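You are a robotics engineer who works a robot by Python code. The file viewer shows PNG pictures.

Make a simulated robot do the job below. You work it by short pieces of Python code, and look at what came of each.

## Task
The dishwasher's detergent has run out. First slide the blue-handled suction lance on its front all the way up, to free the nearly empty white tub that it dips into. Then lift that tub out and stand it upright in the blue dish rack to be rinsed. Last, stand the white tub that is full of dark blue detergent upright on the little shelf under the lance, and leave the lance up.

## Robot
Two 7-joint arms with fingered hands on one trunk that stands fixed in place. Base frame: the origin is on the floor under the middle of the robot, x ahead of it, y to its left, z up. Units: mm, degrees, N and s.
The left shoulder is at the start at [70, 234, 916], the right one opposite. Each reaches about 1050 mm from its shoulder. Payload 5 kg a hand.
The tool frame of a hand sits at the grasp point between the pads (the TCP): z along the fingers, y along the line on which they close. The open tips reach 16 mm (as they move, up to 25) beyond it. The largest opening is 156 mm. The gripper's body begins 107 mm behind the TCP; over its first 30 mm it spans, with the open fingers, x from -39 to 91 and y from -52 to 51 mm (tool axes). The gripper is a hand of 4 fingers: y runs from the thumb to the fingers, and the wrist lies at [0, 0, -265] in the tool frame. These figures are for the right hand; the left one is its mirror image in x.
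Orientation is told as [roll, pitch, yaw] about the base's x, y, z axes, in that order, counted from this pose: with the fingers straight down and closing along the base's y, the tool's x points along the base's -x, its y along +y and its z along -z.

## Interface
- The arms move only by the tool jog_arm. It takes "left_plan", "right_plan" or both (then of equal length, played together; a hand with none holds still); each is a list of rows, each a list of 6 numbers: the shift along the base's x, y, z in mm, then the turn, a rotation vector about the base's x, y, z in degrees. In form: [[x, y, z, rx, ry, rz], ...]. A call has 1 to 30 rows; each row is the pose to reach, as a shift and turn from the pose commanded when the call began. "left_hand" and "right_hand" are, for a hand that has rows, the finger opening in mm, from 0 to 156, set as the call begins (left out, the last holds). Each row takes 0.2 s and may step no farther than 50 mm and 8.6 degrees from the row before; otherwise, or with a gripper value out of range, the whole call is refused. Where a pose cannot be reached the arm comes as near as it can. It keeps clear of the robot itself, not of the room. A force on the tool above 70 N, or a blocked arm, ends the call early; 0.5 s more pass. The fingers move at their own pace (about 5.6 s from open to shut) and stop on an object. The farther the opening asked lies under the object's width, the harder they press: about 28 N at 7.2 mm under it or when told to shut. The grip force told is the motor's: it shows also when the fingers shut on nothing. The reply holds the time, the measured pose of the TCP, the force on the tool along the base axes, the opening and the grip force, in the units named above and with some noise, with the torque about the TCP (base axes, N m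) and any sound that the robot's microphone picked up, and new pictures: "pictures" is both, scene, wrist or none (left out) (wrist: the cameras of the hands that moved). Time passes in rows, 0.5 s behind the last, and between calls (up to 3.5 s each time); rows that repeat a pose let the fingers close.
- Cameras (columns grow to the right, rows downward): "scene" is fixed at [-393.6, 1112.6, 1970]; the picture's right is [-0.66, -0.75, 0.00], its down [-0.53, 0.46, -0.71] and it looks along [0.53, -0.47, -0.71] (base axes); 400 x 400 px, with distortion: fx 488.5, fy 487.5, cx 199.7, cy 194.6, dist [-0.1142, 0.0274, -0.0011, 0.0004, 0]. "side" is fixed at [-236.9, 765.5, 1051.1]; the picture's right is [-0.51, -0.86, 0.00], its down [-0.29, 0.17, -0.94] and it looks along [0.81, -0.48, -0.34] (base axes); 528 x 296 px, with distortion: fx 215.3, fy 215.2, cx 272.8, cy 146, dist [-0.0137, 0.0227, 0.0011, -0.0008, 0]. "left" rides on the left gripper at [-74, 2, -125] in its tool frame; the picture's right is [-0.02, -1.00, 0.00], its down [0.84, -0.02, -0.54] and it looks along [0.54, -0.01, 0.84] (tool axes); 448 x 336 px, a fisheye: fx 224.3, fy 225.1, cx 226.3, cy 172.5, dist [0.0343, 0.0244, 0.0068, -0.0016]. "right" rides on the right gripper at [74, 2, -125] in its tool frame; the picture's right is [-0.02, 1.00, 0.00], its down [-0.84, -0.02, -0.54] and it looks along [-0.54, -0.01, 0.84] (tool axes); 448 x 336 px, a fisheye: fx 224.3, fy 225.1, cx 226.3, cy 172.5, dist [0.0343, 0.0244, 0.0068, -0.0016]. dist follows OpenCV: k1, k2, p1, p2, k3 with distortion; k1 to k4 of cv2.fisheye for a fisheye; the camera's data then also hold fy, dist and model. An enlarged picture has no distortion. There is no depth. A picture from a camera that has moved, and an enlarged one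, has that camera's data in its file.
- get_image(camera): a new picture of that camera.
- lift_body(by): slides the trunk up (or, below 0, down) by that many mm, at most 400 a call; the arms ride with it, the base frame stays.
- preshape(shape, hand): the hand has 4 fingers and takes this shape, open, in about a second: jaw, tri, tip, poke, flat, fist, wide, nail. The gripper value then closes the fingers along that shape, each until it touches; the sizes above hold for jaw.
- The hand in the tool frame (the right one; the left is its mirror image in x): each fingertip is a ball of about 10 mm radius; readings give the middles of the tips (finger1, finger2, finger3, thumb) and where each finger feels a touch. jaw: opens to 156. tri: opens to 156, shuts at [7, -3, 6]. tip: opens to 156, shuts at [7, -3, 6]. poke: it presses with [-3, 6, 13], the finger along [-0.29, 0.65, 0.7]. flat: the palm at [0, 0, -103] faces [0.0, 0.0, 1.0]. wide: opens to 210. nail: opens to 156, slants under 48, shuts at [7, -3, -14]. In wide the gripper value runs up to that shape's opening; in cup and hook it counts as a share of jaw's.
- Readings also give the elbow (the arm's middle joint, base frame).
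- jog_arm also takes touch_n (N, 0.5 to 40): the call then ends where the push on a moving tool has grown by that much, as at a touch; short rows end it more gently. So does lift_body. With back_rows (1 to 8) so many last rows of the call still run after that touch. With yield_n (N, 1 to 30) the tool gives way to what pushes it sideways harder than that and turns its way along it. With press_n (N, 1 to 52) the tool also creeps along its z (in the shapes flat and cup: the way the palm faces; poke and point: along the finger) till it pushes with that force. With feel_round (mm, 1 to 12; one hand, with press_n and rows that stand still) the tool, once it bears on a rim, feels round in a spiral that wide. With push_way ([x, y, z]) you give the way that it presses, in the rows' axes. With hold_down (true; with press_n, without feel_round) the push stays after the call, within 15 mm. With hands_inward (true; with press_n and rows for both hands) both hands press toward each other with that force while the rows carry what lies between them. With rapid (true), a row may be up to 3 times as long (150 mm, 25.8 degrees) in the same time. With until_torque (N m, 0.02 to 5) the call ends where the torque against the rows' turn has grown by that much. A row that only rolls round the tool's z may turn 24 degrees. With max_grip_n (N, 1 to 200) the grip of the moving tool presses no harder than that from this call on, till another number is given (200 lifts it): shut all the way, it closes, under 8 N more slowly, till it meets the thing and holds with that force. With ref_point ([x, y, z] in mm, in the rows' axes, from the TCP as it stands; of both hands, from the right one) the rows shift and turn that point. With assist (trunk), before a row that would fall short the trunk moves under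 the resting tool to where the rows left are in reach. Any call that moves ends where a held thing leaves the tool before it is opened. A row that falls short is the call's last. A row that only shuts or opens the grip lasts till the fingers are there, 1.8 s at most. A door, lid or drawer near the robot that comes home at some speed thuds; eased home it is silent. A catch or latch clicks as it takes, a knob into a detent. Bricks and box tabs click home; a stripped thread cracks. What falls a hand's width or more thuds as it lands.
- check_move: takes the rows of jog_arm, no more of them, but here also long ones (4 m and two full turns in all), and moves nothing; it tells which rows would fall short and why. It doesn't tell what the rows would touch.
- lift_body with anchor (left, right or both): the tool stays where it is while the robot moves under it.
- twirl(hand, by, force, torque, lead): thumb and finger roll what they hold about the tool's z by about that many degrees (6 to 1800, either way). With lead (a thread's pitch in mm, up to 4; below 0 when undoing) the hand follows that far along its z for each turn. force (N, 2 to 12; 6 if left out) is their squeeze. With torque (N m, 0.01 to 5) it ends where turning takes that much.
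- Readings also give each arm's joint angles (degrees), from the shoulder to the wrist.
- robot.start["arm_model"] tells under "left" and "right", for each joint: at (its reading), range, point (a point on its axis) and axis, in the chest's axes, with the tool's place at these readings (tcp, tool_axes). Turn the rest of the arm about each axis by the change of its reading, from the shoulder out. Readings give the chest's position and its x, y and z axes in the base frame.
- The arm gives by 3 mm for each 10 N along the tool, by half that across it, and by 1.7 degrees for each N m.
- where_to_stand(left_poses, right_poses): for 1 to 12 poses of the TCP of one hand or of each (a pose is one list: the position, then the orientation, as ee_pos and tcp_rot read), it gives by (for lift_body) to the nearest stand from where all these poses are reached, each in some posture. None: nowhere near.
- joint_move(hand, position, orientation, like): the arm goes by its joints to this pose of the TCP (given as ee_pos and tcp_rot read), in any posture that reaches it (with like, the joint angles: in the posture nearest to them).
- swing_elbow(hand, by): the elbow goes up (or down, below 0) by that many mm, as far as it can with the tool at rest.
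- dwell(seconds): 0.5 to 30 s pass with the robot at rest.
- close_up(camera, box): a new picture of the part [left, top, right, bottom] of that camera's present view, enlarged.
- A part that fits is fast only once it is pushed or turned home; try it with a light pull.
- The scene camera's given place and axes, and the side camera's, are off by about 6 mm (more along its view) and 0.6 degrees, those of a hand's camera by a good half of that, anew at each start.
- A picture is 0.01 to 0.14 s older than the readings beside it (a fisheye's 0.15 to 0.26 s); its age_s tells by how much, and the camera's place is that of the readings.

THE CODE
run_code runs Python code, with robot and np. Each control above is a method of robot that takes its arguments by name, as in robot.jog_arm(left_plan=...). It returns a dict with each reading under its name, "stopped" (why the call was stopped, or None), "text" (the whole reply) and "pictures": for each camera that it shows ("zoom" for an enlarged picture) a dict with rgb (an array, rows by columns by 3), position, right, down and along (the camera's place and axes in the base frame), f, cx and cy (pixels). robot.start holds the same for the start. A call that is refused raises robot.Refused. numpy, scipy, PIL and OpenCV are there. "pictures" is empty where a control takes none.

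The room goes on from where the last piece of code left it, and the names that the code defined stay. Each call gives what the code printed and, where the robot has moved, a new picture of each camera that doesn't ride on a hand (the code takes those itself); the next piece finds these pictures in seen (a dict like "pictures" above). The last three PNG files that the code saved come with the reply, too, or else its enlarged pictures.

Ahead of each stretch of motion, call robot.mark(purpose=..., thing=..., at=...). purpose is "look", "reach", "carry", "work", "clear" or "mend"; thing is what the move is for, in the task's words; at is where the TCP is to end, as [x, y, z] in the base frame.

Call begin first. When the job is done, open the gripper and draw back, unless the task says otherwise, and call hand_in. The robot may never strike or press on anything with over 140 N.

Request:
begin()

```text
The code runs in /workdir/runs/start0.
time_s: 0.0
left_ee_pos: [452.0, 544.3, 1139.2]
left_tcp_rot: [0.0, 0.0, 0.1]
left_contact_force: [0.1, -0.5, 0.4]
left_ft_torque: [0.0, -0.01, 0.0]
left_width: 156.0
left_grasp_force: 0.1
left_shape: jaw
left_fingertips: [[-21.4, 87.9, 5.8], [21.1, 87.6, 6.0], [22.6, -87.7, 6.0], [-21.7, -88.4, 6.2]]
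left_joint angles: [2.2, 144.4, -4.1, 58.2, -40.1, 115.2, -113.2]
left_elbow: [94.7, 439.6, 1200.8]
right_ee_pos: [532.3, 50.2, 1153.5]
right_tcp_rot: [-0.1, 0.2, 0.1]
right_contact_force: [0.6, -0.6, -0.2]
right_ft_torque: [0.02, 0.0, 0.03]
right_width: 155.7
right_grasp_force: 0.1
right_shape: jaw
right_fingertips: [[21.4, 86.7, 6.2], [-22.1, 87.1, 6.2], [-21.9, -87.4, 6.0], [22.3, -86.8, 6.4]]
right_joint angles: [150.5, -0.1, -129.7, 42.6, -24.7, 115.2, 125.3]
right_elbow: [262.4, -207.8, 1212.8]
trunk travel left (down, up): [-301.0, 639.0]
chest position: [-0.7, 1.0, 916.0]
chest axes: [[1.0, 0.0004, -0.0001], [-0.0004, 1.0, -0.0002], [0.0001, 0.0002, 1.0]]
at 0 s; pictures: scene, side
```

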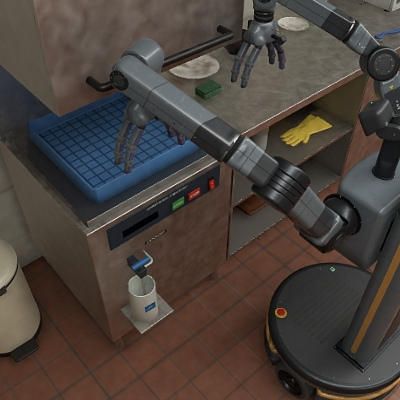

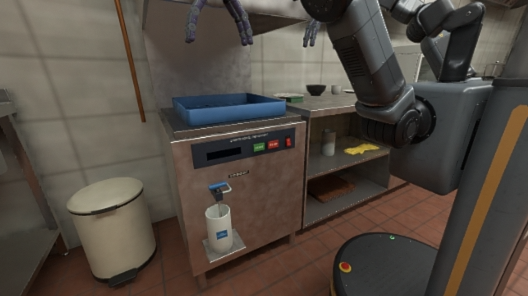

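```python
from PIL import Image
import cv2, json
print(robot.start.keys())
print(json.dumps(robot.start['arm_model'],default=lambda o:np.array(o).tolist()))
def sv(p,name,scale=1):
    im=Image.fromarray(np.array(p['rgb']).astype('uint8'))
    if scale!=1: im=im.resize((int(im.width*scale),int(im.height*scale)),Image.LANCZOS)
    im.save(name)
z1=robot.close_up(camera='scene',box=[105,240,195,340])['pictures']['zoom']
z2=robot.close_up(camera='side',box=[180,170,270,270])['pictures']['zoom']
z3=robot.close_up(camera='side',box=[290,100,410,220])['pictures']['zoom']
for z in (z1,z2,z3): print({k:v for k,v in z.items() if k!='rgb'}, z['rgb'].shape)
sv(z1,'a.png');sv(z2,'b.png');sv(z3,'c.png')
```

```text
dict_keys(['stopped', 'text', 'time_s', 'left_ee_pos', 'left_tcp_rot', 'left_contact_force', 'left_ft_torque', 'left_width', 'left_grasp_force', 'left_shape', 'left_fingertips', 'left_joint angles', 'left_elbow', 'right_ee_pos', 'right_tcp_rot', 'right_contact_force', 'right_ft_torque', 'right_width', 'right_grasp_force', 'right_shape', 'right_fingertips', 'right_joint angles', 'right_elbow', 'trunk travel left (down, up)', 'chest position', 'chest axes', 'pictures', 'arm_model'])
{"left": {"at": [2.19, 144.4, -4.14, 58.17, -40.06, 115.16, -113.17], "range": [[-66.0, 170.0], [-23.0, 147.0], [-147.0, 147.0], [2.0, 144.0], [-164.0, 164.0], [-115.0, 115.0], [-172.0, 172.0]], "point": [[69.9, 156.8, 0.1], [69.9, 233.4, 0.1], [66.6, 294.7, 85.8], [91.7, 439.8, 285.6], [186.0, 503.3, 365.8], [451.8, 543.5, 488.1], [451.8, 543.4, 433.1]], "axis": [[0.0, -1.0, -0.0002], [0.9993, 0.0, 0.0383], [0.0311, -0.5819, -0.8127], [-0.0499, 0.8111, -0.5827], [-0.8317, -0.3568, -0.4254], [-0.3941, 0.9191, -0.0003], [-0.0003, 0.0002, 1.0]], "slides": [false, false, false, false, false, false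, false], "tcp": [451.9, 543.4, 223.5], "tool_axes": [[-1.0, -0.0007, -0.0003], [-0.0007, 1.0, -0.0002], [0.0003, -0.0002, -1.0]]}, "right": {"at": [150.46, -0.1, -129.73, 42.65, -24.69, 115.16, 125.25], "range": [[-66.0, 170.0], [-23.0, 147.0], [-147.0, 147.0], [2.0, 144.0], [-164.0, 164.0], [-115.0, 115.0], [-172.0, 172.0]], "point": [[69.9, -157.2, 0.1], [69.9, -233.8, 0.0], [121.8, -233.6, 91.8], [261.3, -208.0, 295.4], [358.8, -155.9, 380.0], [532.0, 49.5, 502.4], [532.0, 49.6, 447.4]], "axis": [[0.0, -1.0, -0.0002], [0.8701, 0.0001, -0.4929], [0.4929, 0.0015, 0.8701], [-0.6697, 0.6391, 0.3782], [0.7389, 0.5222, 0.4259], [-0.5772, 0.8166, 0.0003], [0.0005, 0.0007, -1.0]], "slides": [false, false, false, false, false, false, false], "tcp": [532.1, 49.7, 237.8], "tool_axes": [[-1.0, -0.0001, -0.0005], [-0.0001, 1.0, 0.0007], [0.0005, 0.0007, -1.0]]}}
{'position': array([-393.6, 1112.6, 1970. ]), 'right': array([-0.6568, -0.7541,  0.    ]), 'down': array([-0.532 ,  0.4634, -0.7087]), 'along': array([ 0.5344, -0.4654, -0.7055]), 'f': 1907.8, 'cx': 397.0, 'cy': -178.1, 'age_s': 0.1} (400, 400, 3)
{'position': array([-236.9,  765.5, 1051.1]), 'right': array([-0.5093, -0.8606,  0.    ]), 'down': array([-0.2926,  0.1732, -0.9404]), 'along': array([ 0.8093, -0.479 , -0.34  ]), 'f': 637.2, 'cx': 405.3, 'cy': -71.2, 'age_s': 0.094} (296, 528, 3)
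{'position': array([-236.9,  765.5, 1051.1]), 'right': array([-0.5093, -0.8606,  0.    ]), 'down': array([-0.2926,  0.1732, -0.9404]), 'along': array([ 0.8093, -0.479 , -0.34  ]), 'f': 529.7, 'cx': 73.4, 'cy': 113.8, 'age_s': 0.094} (296, 528, 3)
at 0 s; pictures: a.png, b.png, c.png
```

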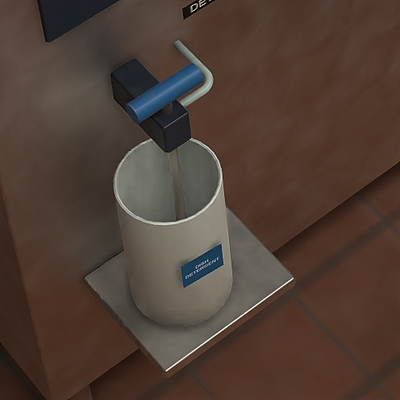

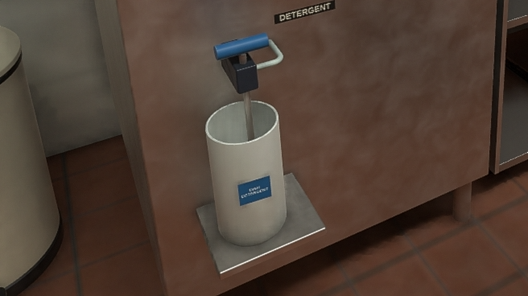

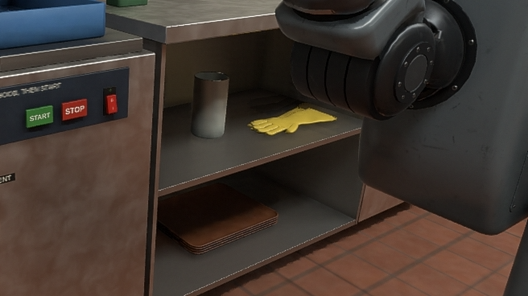

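```python
pl=robot.get_image(camera='left')['pictures']['left']
pr=robot.get_image(camera='right')['pictures']['right']
for z in (pl,pr): print({k:v for k,v in z.items() if k!='rgb'}, z['rgb'].shape)
sv(pl,'a.png',2);sv(pr,'b.png',2)
sv(robot.start['pictures']['scene'],'c.png',2.5)
```

```text
{'position': array([ 525.1,  547.2, 1263.8]), 'right': array([ 0.026 , -0.9997,  0.0015]), 'down': array([-0.8383, -0.021 ,  0.5447]), 'along': array([-0.5445, -0.0154, -0.8386]), 'f': 224.3, 'cx': 226.3, 'cy': 172.5, 'fy': 225.1, 'dist': array([ 0.0343,  0.0244,  0.0068, -0.0016]), 'model': 'fisheye', 'age_s': 0.244} (336, 448, 3)
{'position': array([ 459.6,   52. , 1276.5]), 'right': array([2.430e-02, 9.997e-01, 5.000e-04]), 'down': array([ 0.8389, -0.0206,  0.5439]), 'along': array([ 0.5437, -0.0128, -0.8391]), 'f': 224.3, 'cx': 226.3, 'cy': 172.5, 'fy': 225.1, 'dist': array([ 0.0343,  0.0244,  0.0068, -0.0016]), 'model': 'fisheye', 'age_s': 0.184} (336, 448, 3)
at 0 s; pictures: a.png, b.png, c.png
```

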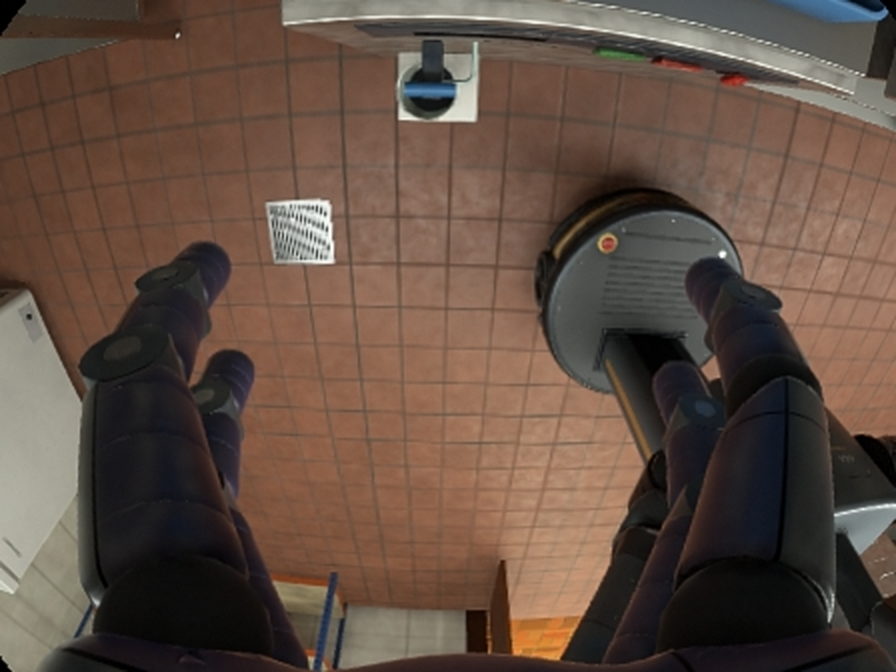

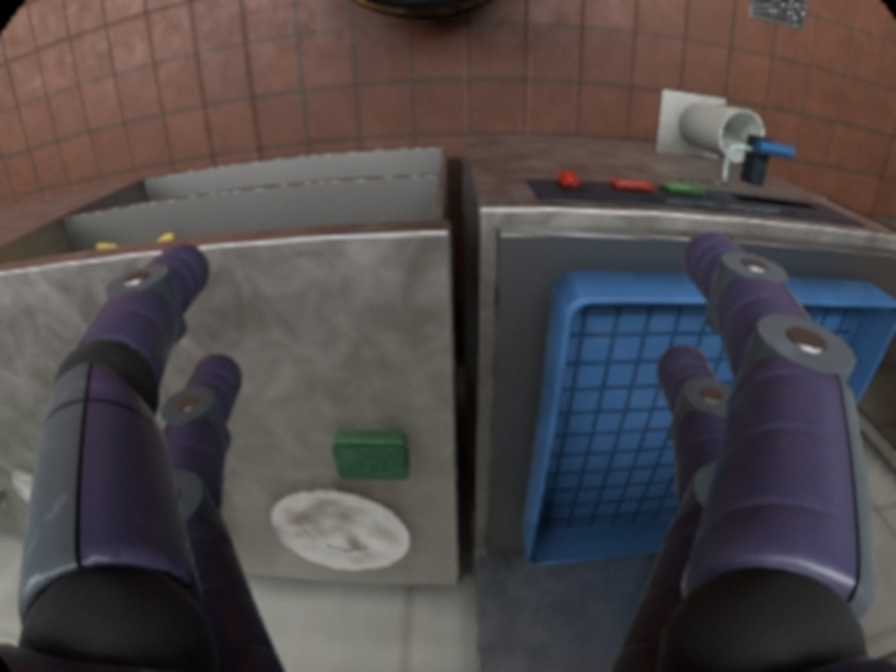

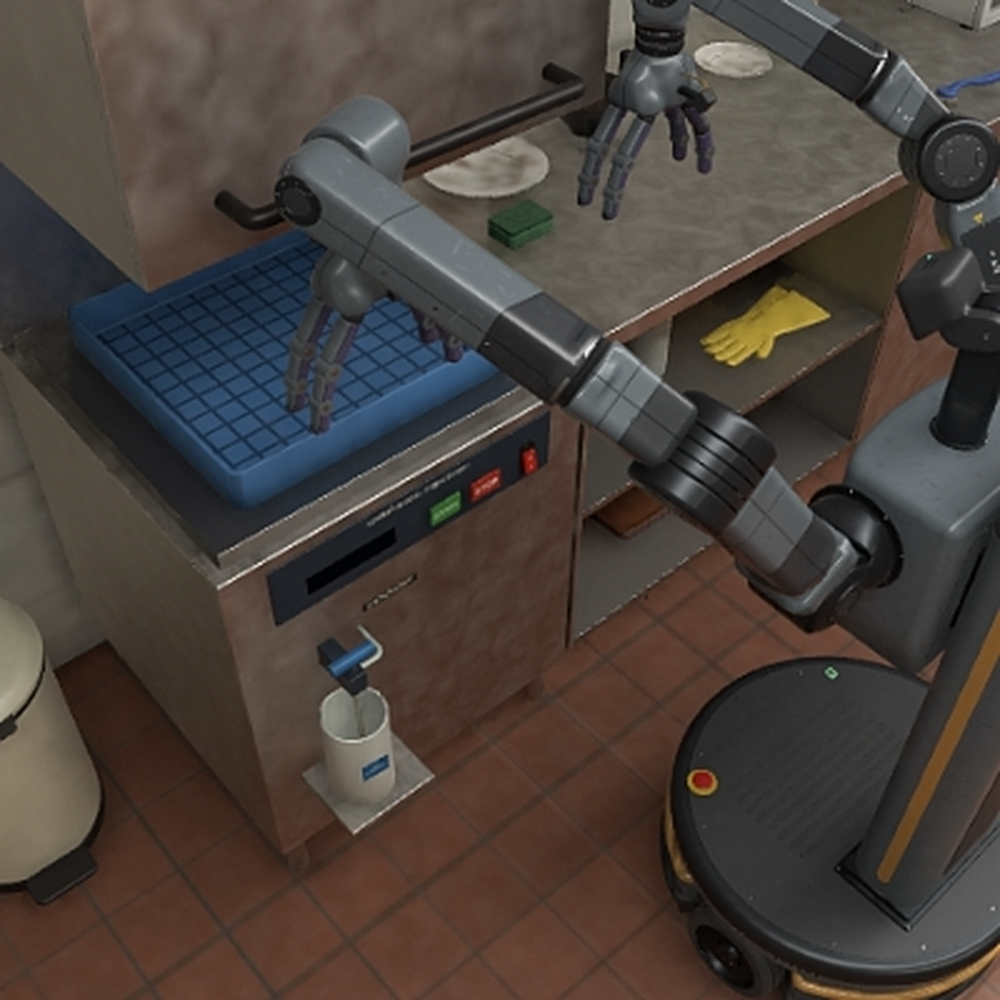

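```python
from scipy.spatial.transform import Rotation as Rot
from scipy.optimize import least_squares
np.set_printoptions(precision=1,suppress=True,linewidth=160)
def Kof(p): return np.array([[p['f'],0,p['cx']],[0,p.get('fy',p['f']),p['cy']],[0,0,1.]])
def ray(p,u,v):
    K=Kof(p); pt=np.array([[[u,v]]],float)
    if p.get('model')=='fisheye': n=cv2.fisheye.undistortPoints(pt,K,np.array(p['dist'],float))[0,0]
    elif 'dist' in p and p['dist'] is not None: n=cv2.undistortPoints(pt,K,np.array(p['dist'],float))[0,0]
    else: n=np.array([(u-K[0,2])/K[0,0],(v-K[1,2])/K[1,1]])
    d=n[0]*np.array(p['right'])+n[1]*np.array(p['down'])+np.array(p['along'])
    return np.array(p['position'],float), d/np.linalg.norm(d)
def proj(p,X):
    X=np.atleast_2d(np.array(X,float))-np.array(p['position'])
    C=np.stack([X@np.array(p['right']),X@np.array(p['down']),X@np.array(p['along'])],1)
    K=Kof(p)
    if p.get('model')=='fisheye':
        r=np.hypot(C[:,0],C[:,1]); th=np.arctan2(r,C[:,2]); k=p['dist']
        td=th*(1+k[0]*th**2+k[1]*th**4+k[2]*th**6+k[3]*th**8)
        return np.stack([K[0,0]*td*C[:,0]/r+K[0,2],K[1,1]*td*C[:,1]/r+K[1,2]],1)
    d=np.array(p['dist'],float) if p.get('dist') is not None else np.zeros(5)
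    return cv2.projectPoints(C,np.zeros(3),np.zeros(3),K,d)[0][:,0]
def tri(obs):
    A=np.zeros((3,3));b=np.zeros(3);rs=[]
    for p,u,v in obs:
        o,d=ray(p,u,v);M=np.eye(3)-np.outer(d,d);A+=M;b+=M@o;rs.append((o,d))
    X=np.linalg.solve(A,b)
    return X,[round(float(np.linalg.norm(np.cross(X-o,d))),1) for o,d in rs]
def onplane(p,u,v,ax,val):
    o,d=ray(p,u,v);return o+d*(val-o[ax])/d[ax]
def zoom(cam,box): return robot.close_up(camera=cam,box=box)['pictures']['zoom']
sc0=robot.start['pictures']['scene']; sd0=robot.start['pictures']['side']
zl=zoom('left',[180,10,260,70]); zr=zoom('right',[320,35,408,101])
zt=zoom('side',[300,120,360,165])
sv(zl,'a.png',2);sv(zr,'b.png',2);sv(zt,'c.png',2)
for z in (zl,zr,zt): print({k:v for k,v in z.items() if k!='rgb'}, z['rgb'].shape)
```

```text
{'position': array([ 525.1,  547.2, 1263.8]), 'right': array([ 0., -1.,  0.]), 'down': array([-0.8, -0. ,  0.5]), 'along': array([-0.5, -0. , -0.8]), 'f': 1053.9, 'cx': 259.8, 'cy': 934.4, 'age_s': 0.244} (448, 448, 3)
{'position': array([ 459.6,   52. , 1276.5]), 'right': array([0., 1., 0.]), 'down': array([ 0.8, -0. ,  0.5]), 'along': array([ 0.5, -0. , -0.8]), 'f': 652.5, 'cx': -296.8, 'cy': 617.3, 'age_s': 0.184} (448, 448, 3)
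{'position': array([-236.9,  765.5, 1051.1]), 'right': array([-0.5, -0.9,  0. ]), 'down': array([-0.3,  0.2, -0.9]), 'along': array([ 0.8, -0.5, -0.3]), 'f': 1412.6, 'cx': -112.4, 'cy': 171.5, 'age_s': 0.094} (296, 528, 3)
at 0 s; pictures: a.png, b.png, c.png
```

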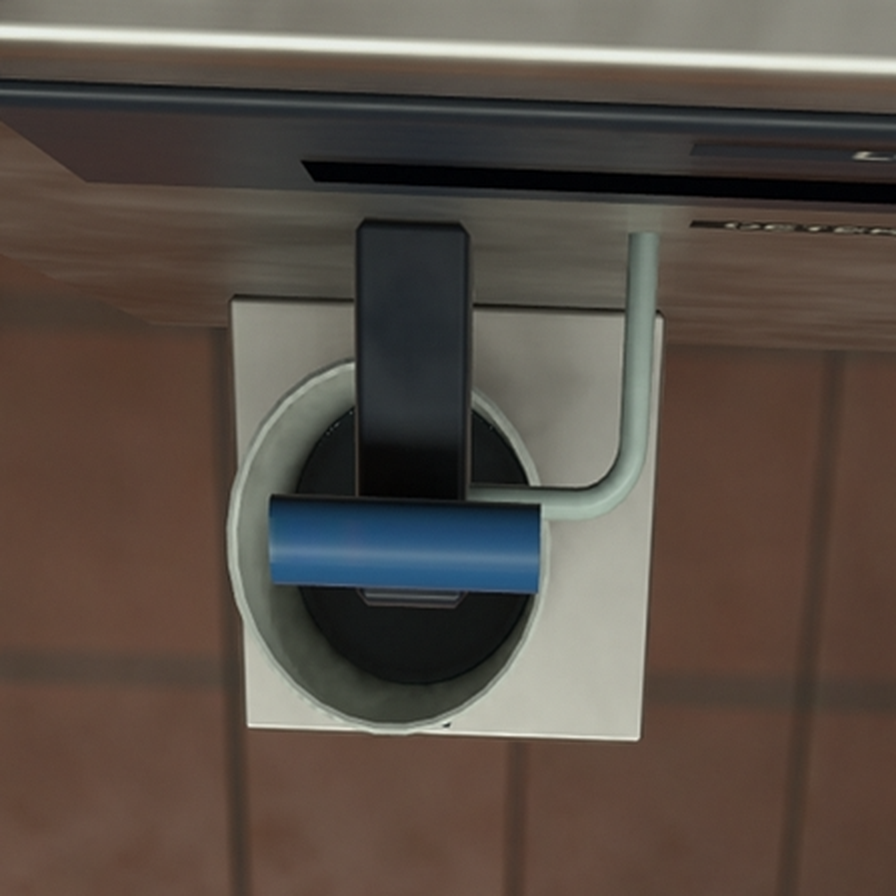

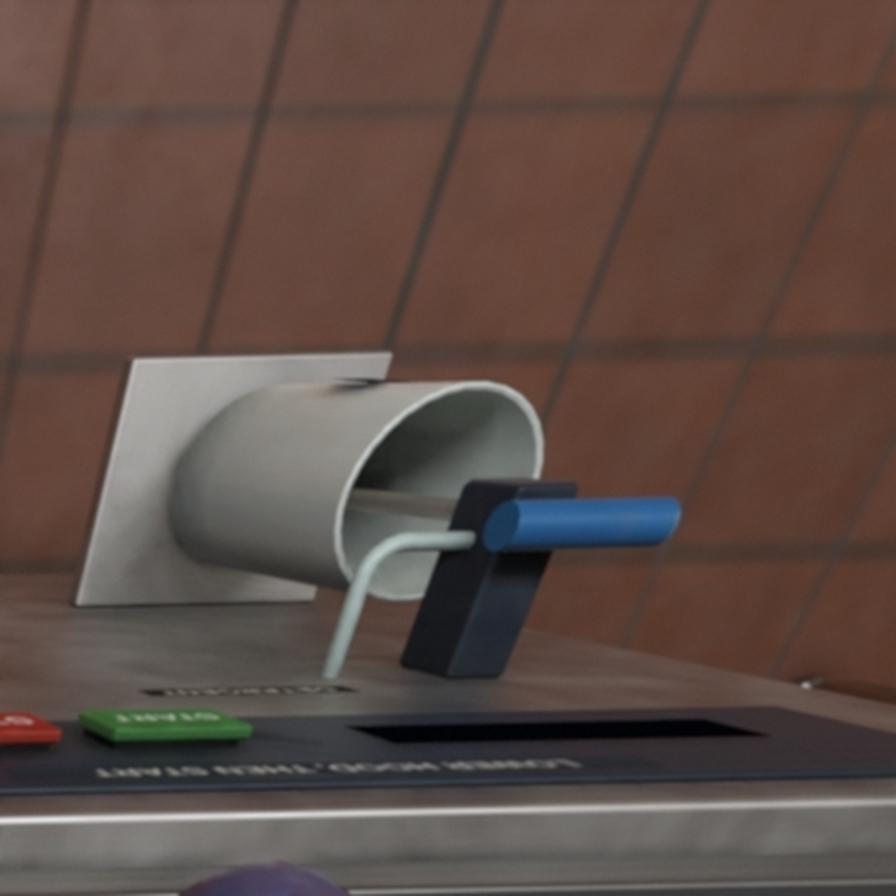

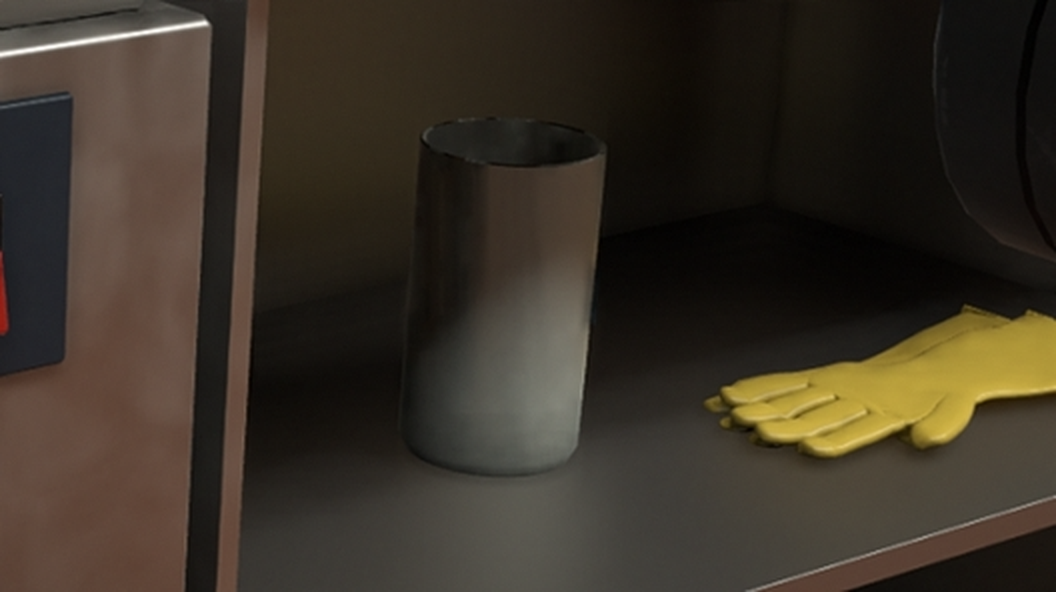

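```python
za=zoom('scene',[230,95,330,195]); zb=zoom('scene',[260,0,400,120]); zc=zoom('side',[270,60,400,135])
sv(za,'a.png',2);sv(zb,'b.png',2);sv(zc,'c.png',2)
```

```text
at 0 s; pictures: a.png, b.png, c.png
```

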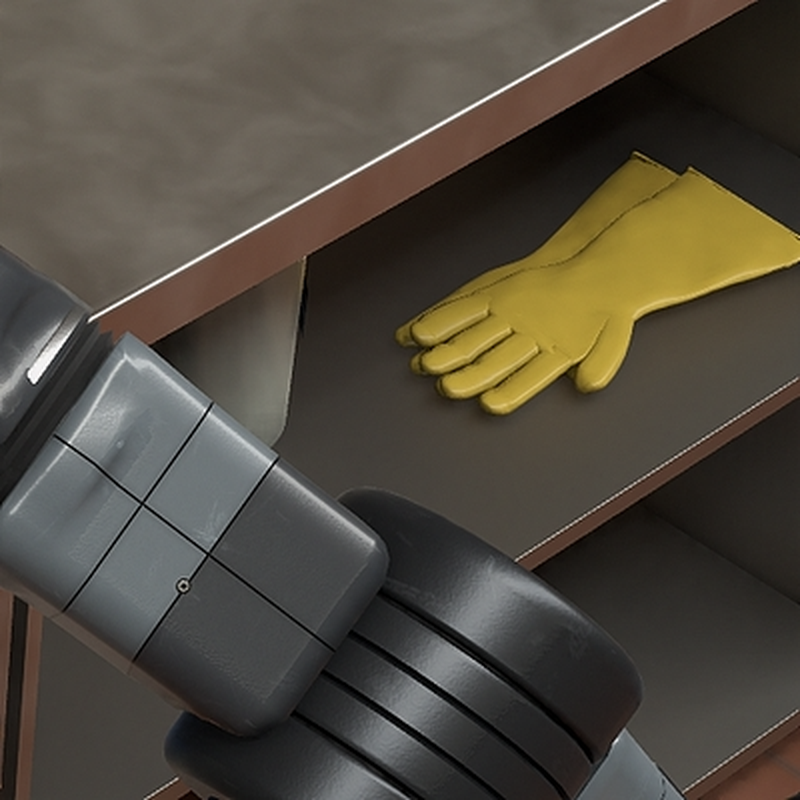

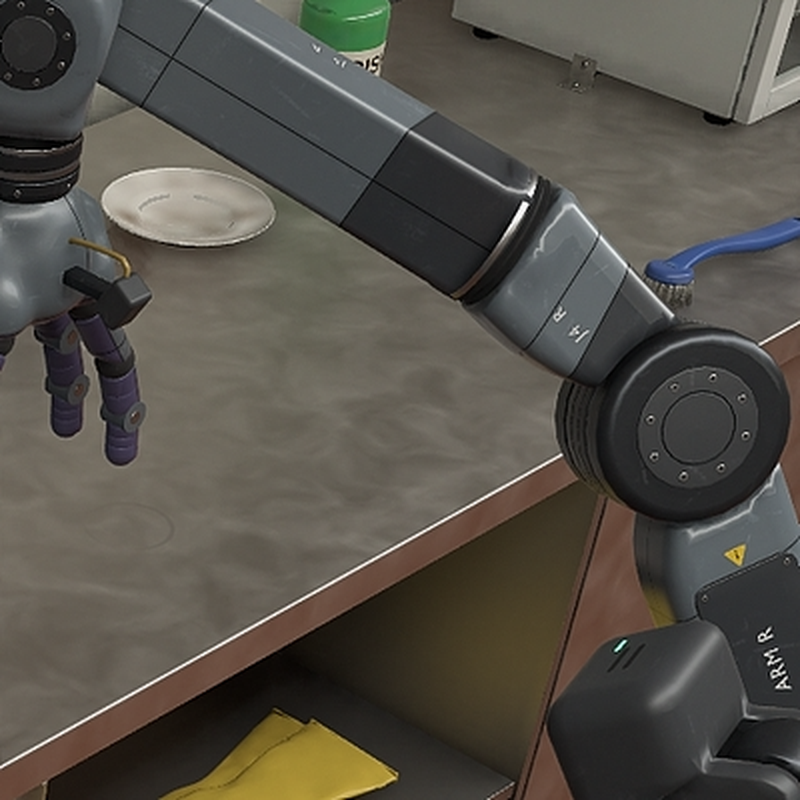

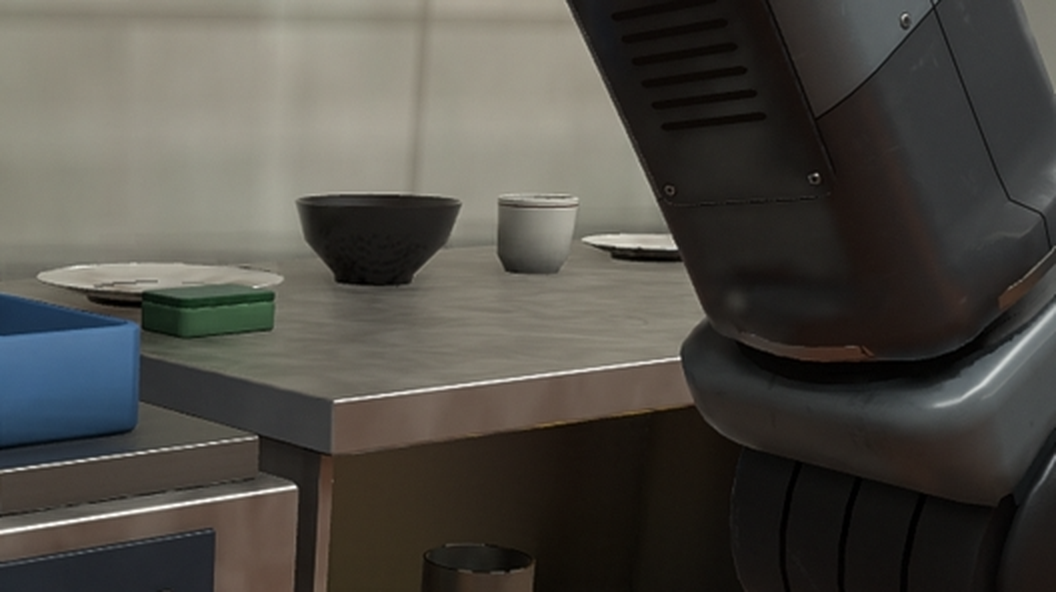

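```python
sv(sd0,'a.png',3)
zd=zoom('right',[0,60,130,190]); ze=zoom('right',[0,180,130,310])
sv(zd,'b.png',2);sv(ze,'c.png',2)
```

```text
at 0 s; pictures: a.png, b.png, c.png
```

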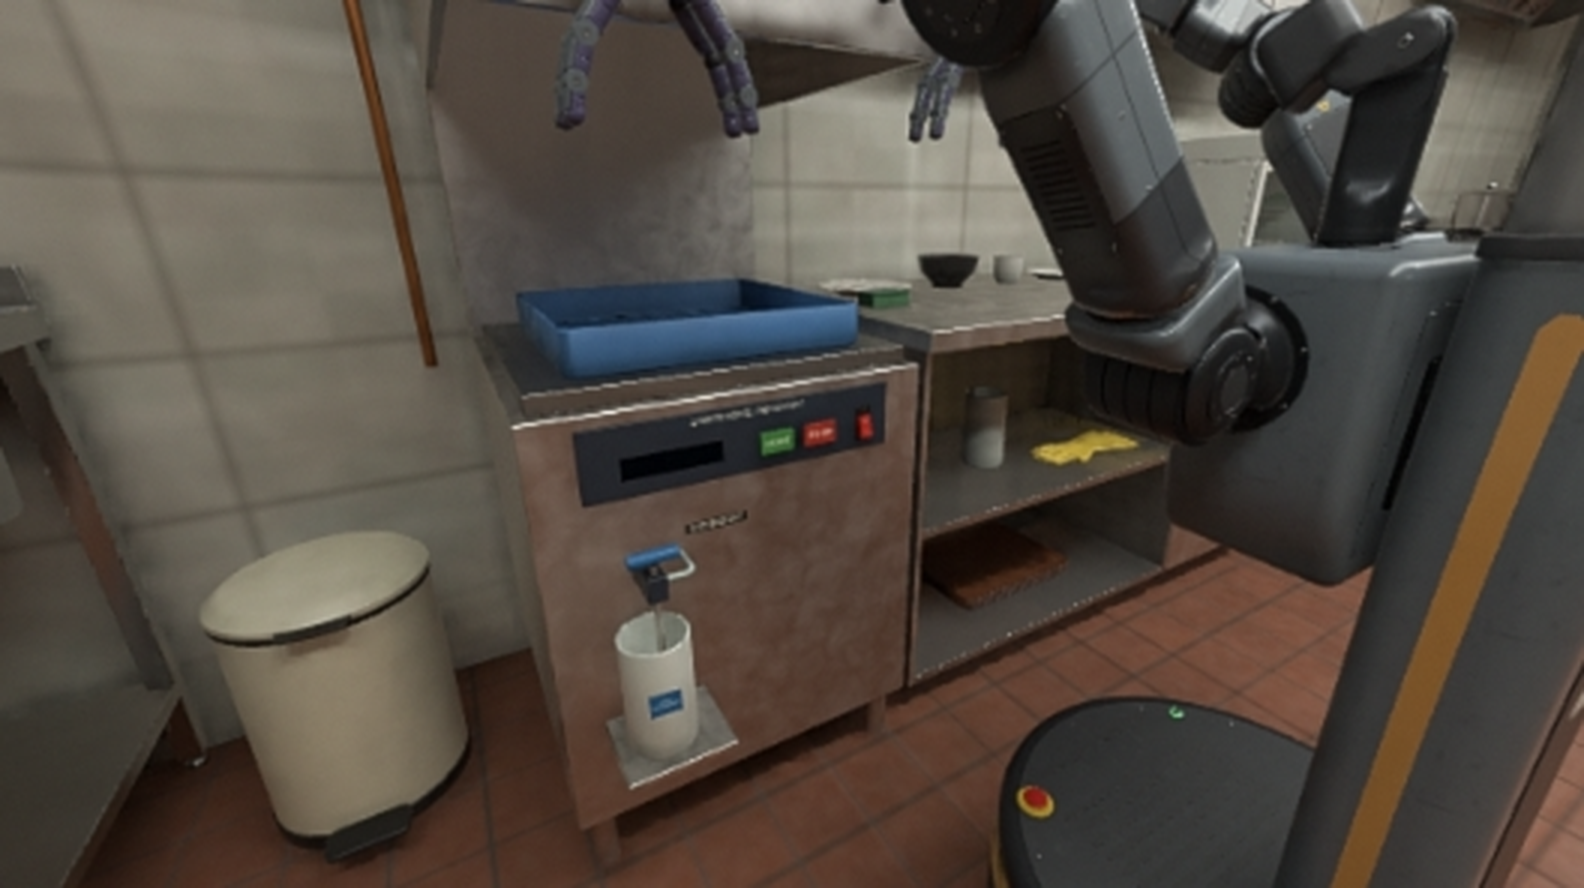

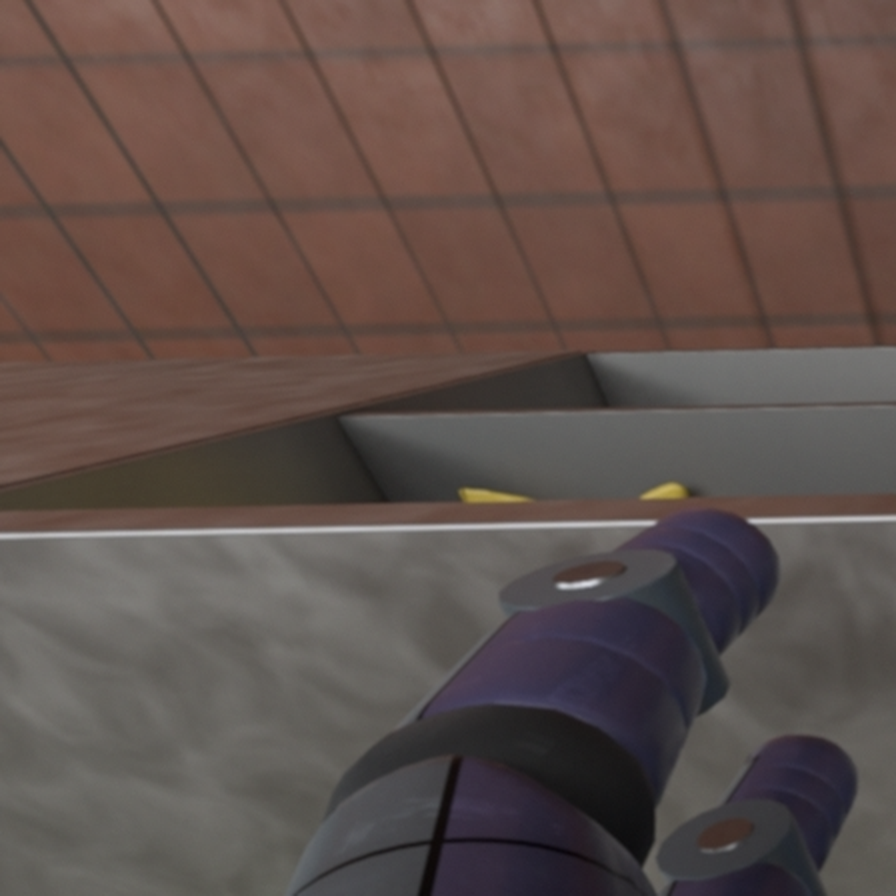

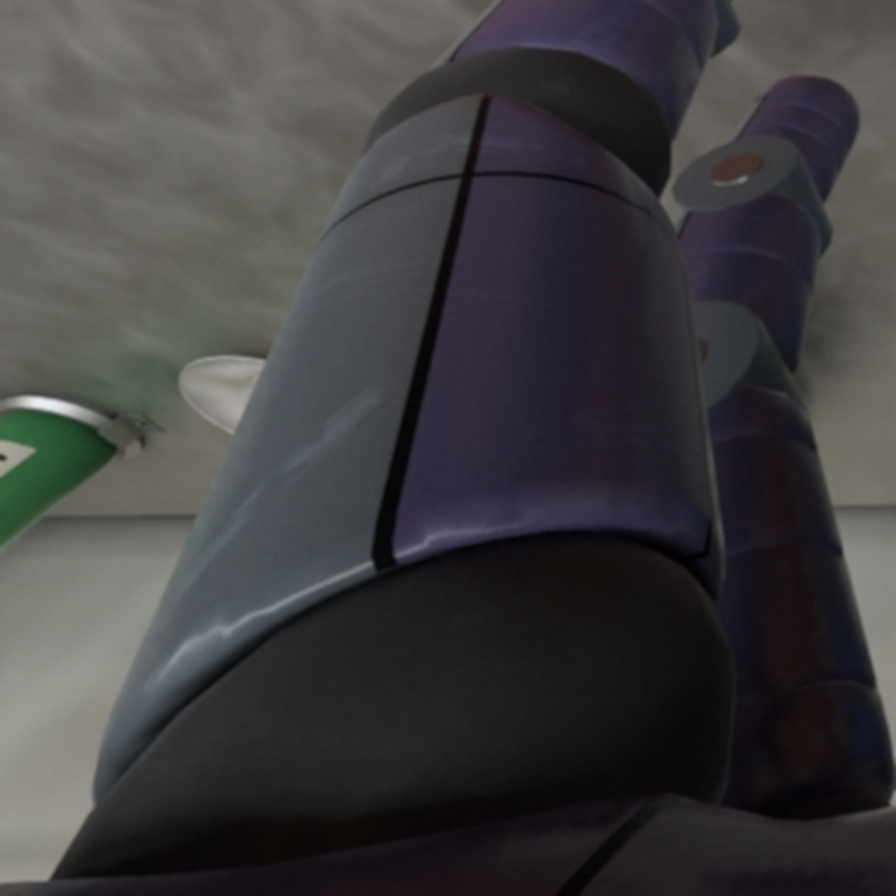

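```python
def h(p,u,v,s=2): return (p,(u+0.5)/s-0.5,(v+0.5)/s-0.5)
P={}
P['sh_BL']=[h(zl,231,297),h(zr,315,599),(z1,84,278),(z2,196,208)]
P['sh_BR']=[h(zl,664,312),h(zr,77,604),(z2,292,173)]
P['sh_FL']=[h(zl,248,727),h(zr,391,352),(z1,166,371),(z2,220,273)]
P['sh_FR']=[h(zl,640,740),h(zr,131,358),(z1,294,278),(z2,325,227)]
P['h_L']=[h(zl,270,540),h(zr,668,521),(z1,133,111),(z2,217,52)]
P['h_R']=[h(zl,540,549),h(zr,503,526),(z1,198,73),(z2,267,39)]
P['hose']=[h(zl,643,234),h(zr,331,677),(z1,177,43)]
P['tubtop']=[h(zl,389,545),h(zr,439,490),(z1,168,181),(z2,242,122)]
for k,o in P.items(): print(k,*tri(o), tri(o[:2])[0])
zf=zoom('scene',[10,70,150,240]); zg=zoom('side',[150,80,320,150]); zh=zoom('right',[220,90,448,300])
sv(zf,'a.png',2);sv(zg,'b.png',2);sv(zh,'c.png',2)
```

```text
sh_BL [588.9 657.9 310.2] [7.1, 3.5, 16.4, 12.2] [587.  650.4 323.8]
sh_BR [586.6 494.9 319.7] [3.2, 3.7, 0.8] [586.7 495.  321.2]
sh_FL [451.9 657.3 310.4] [7.4, 3.3, 15.6, 11.4] [451.2 650.5 321.2]
sh_FR [451.2 500.6 310.9] [7.1, 4.1, 16.0, 10.8] [450.4 495.5 316.9]
h_L [518.7 614.4 611.8] [5.0, 4.3, 11.6, 9.3] [518.5 610.1 619.8]
h_R [518.6 544.6 609.3] [5.7, 4.7, 12.2, 8.5] [518.6 540.2 616.7]
hose [590.9 522.7 556. ] [9.5, 4.9, 6.6] [588.2 515.1 572.2]
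tubtop [515.  591.1 492. ] [5.4, 1.9, 14.0, 9.9] [514.4 585.7 500.1]
at 0 s; pictures: a.png, b.png, c.png
```

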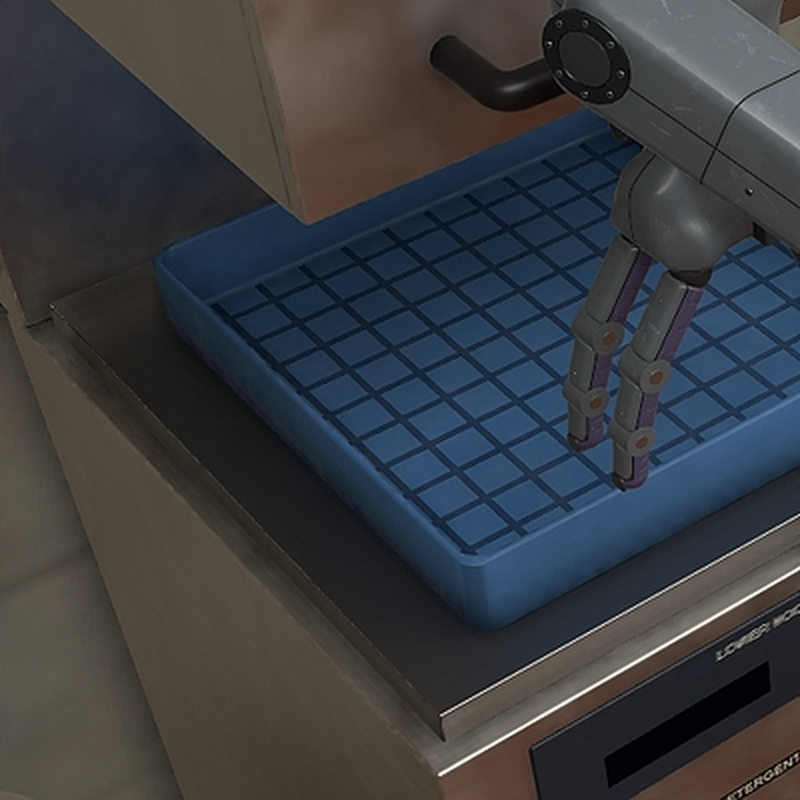

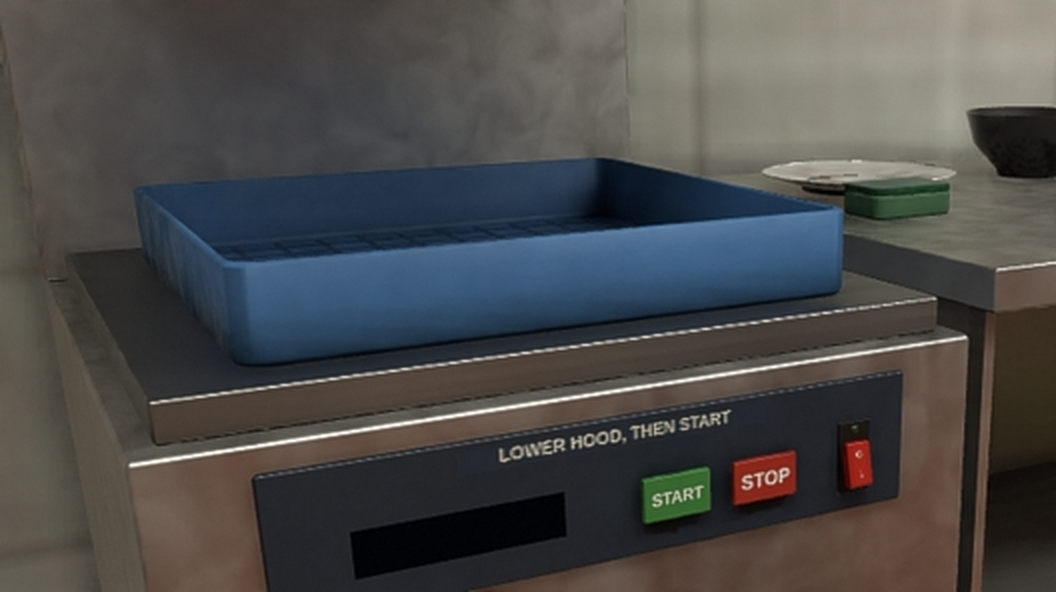

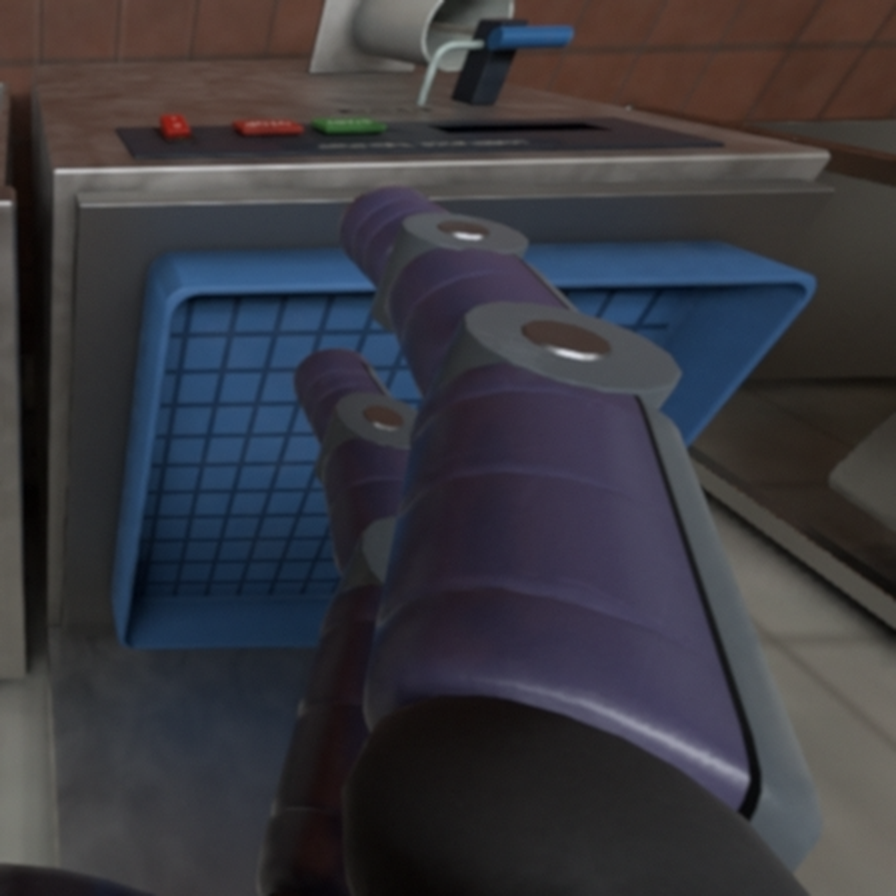

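```python
zi=zoom('side',[175,0,265,50]); zj=zoom('side',[285,10,339,55]); zk=zoom('scene',[220,30,295,100])
sv(zi,'a.png',2);sv(zj,'b.png',2);sv(zk,'c.png',2)
R0=np.diag([-1.,1,-1])
def Rof(rpy): return Rot.from_euler('xyz',rpy,degrees=True).as_matrix()@R0
def rpyof(R): return Rot.from_matrix(R@R0.T).as_euler('xyz',degrees=True)
s=robot.start
tipsL=np.array(s['left_ee_pos'])+np.array(s['left_fingertips'])@Rof(s['left_tcp_rot']).T
tipsR=np.array(s['right_ee_pos'])+np.array(s['right_fingertips'])@Rof(s['right_tcp_rot']).T
print(proj(zi,tipsL)*2+.5,proj(zf,tipsL)*2+.5,proj(zj,tipsR)*2+.5,proj(zk,tipsR)*2+.5,proj(pl,tipsL)*2+.5,proj(pr,tipsR)*2+.5,sep='\n')
```

```text
[[127.1 445.8]
 [162.8 425.3]
 [865.6 473.4]
 [800.4 491.5]]
[[597.1 427.6]
 [641.  465.1]
 [883.6 337.2]
 [837.8 302.5]]
[[529.6 439.7]
 [439.7 452.9]
 [830.4 478.1]
 [926.3 467.9]]
[[264.8 595.8]
 [161.7 537.8]
 [557.5 343.4]
 [660.6 398.7]]
[[198.3 258.8]
 [226.4 361.6]
 [677.1 373.3]
 [711.9 269.2]]
[[708.2 258.7]
 [681.1 364.4]
 [228.9 374.5]
 [196.7 268.9]]
at 0 s; pictures: a.png, b.png, c.png
```

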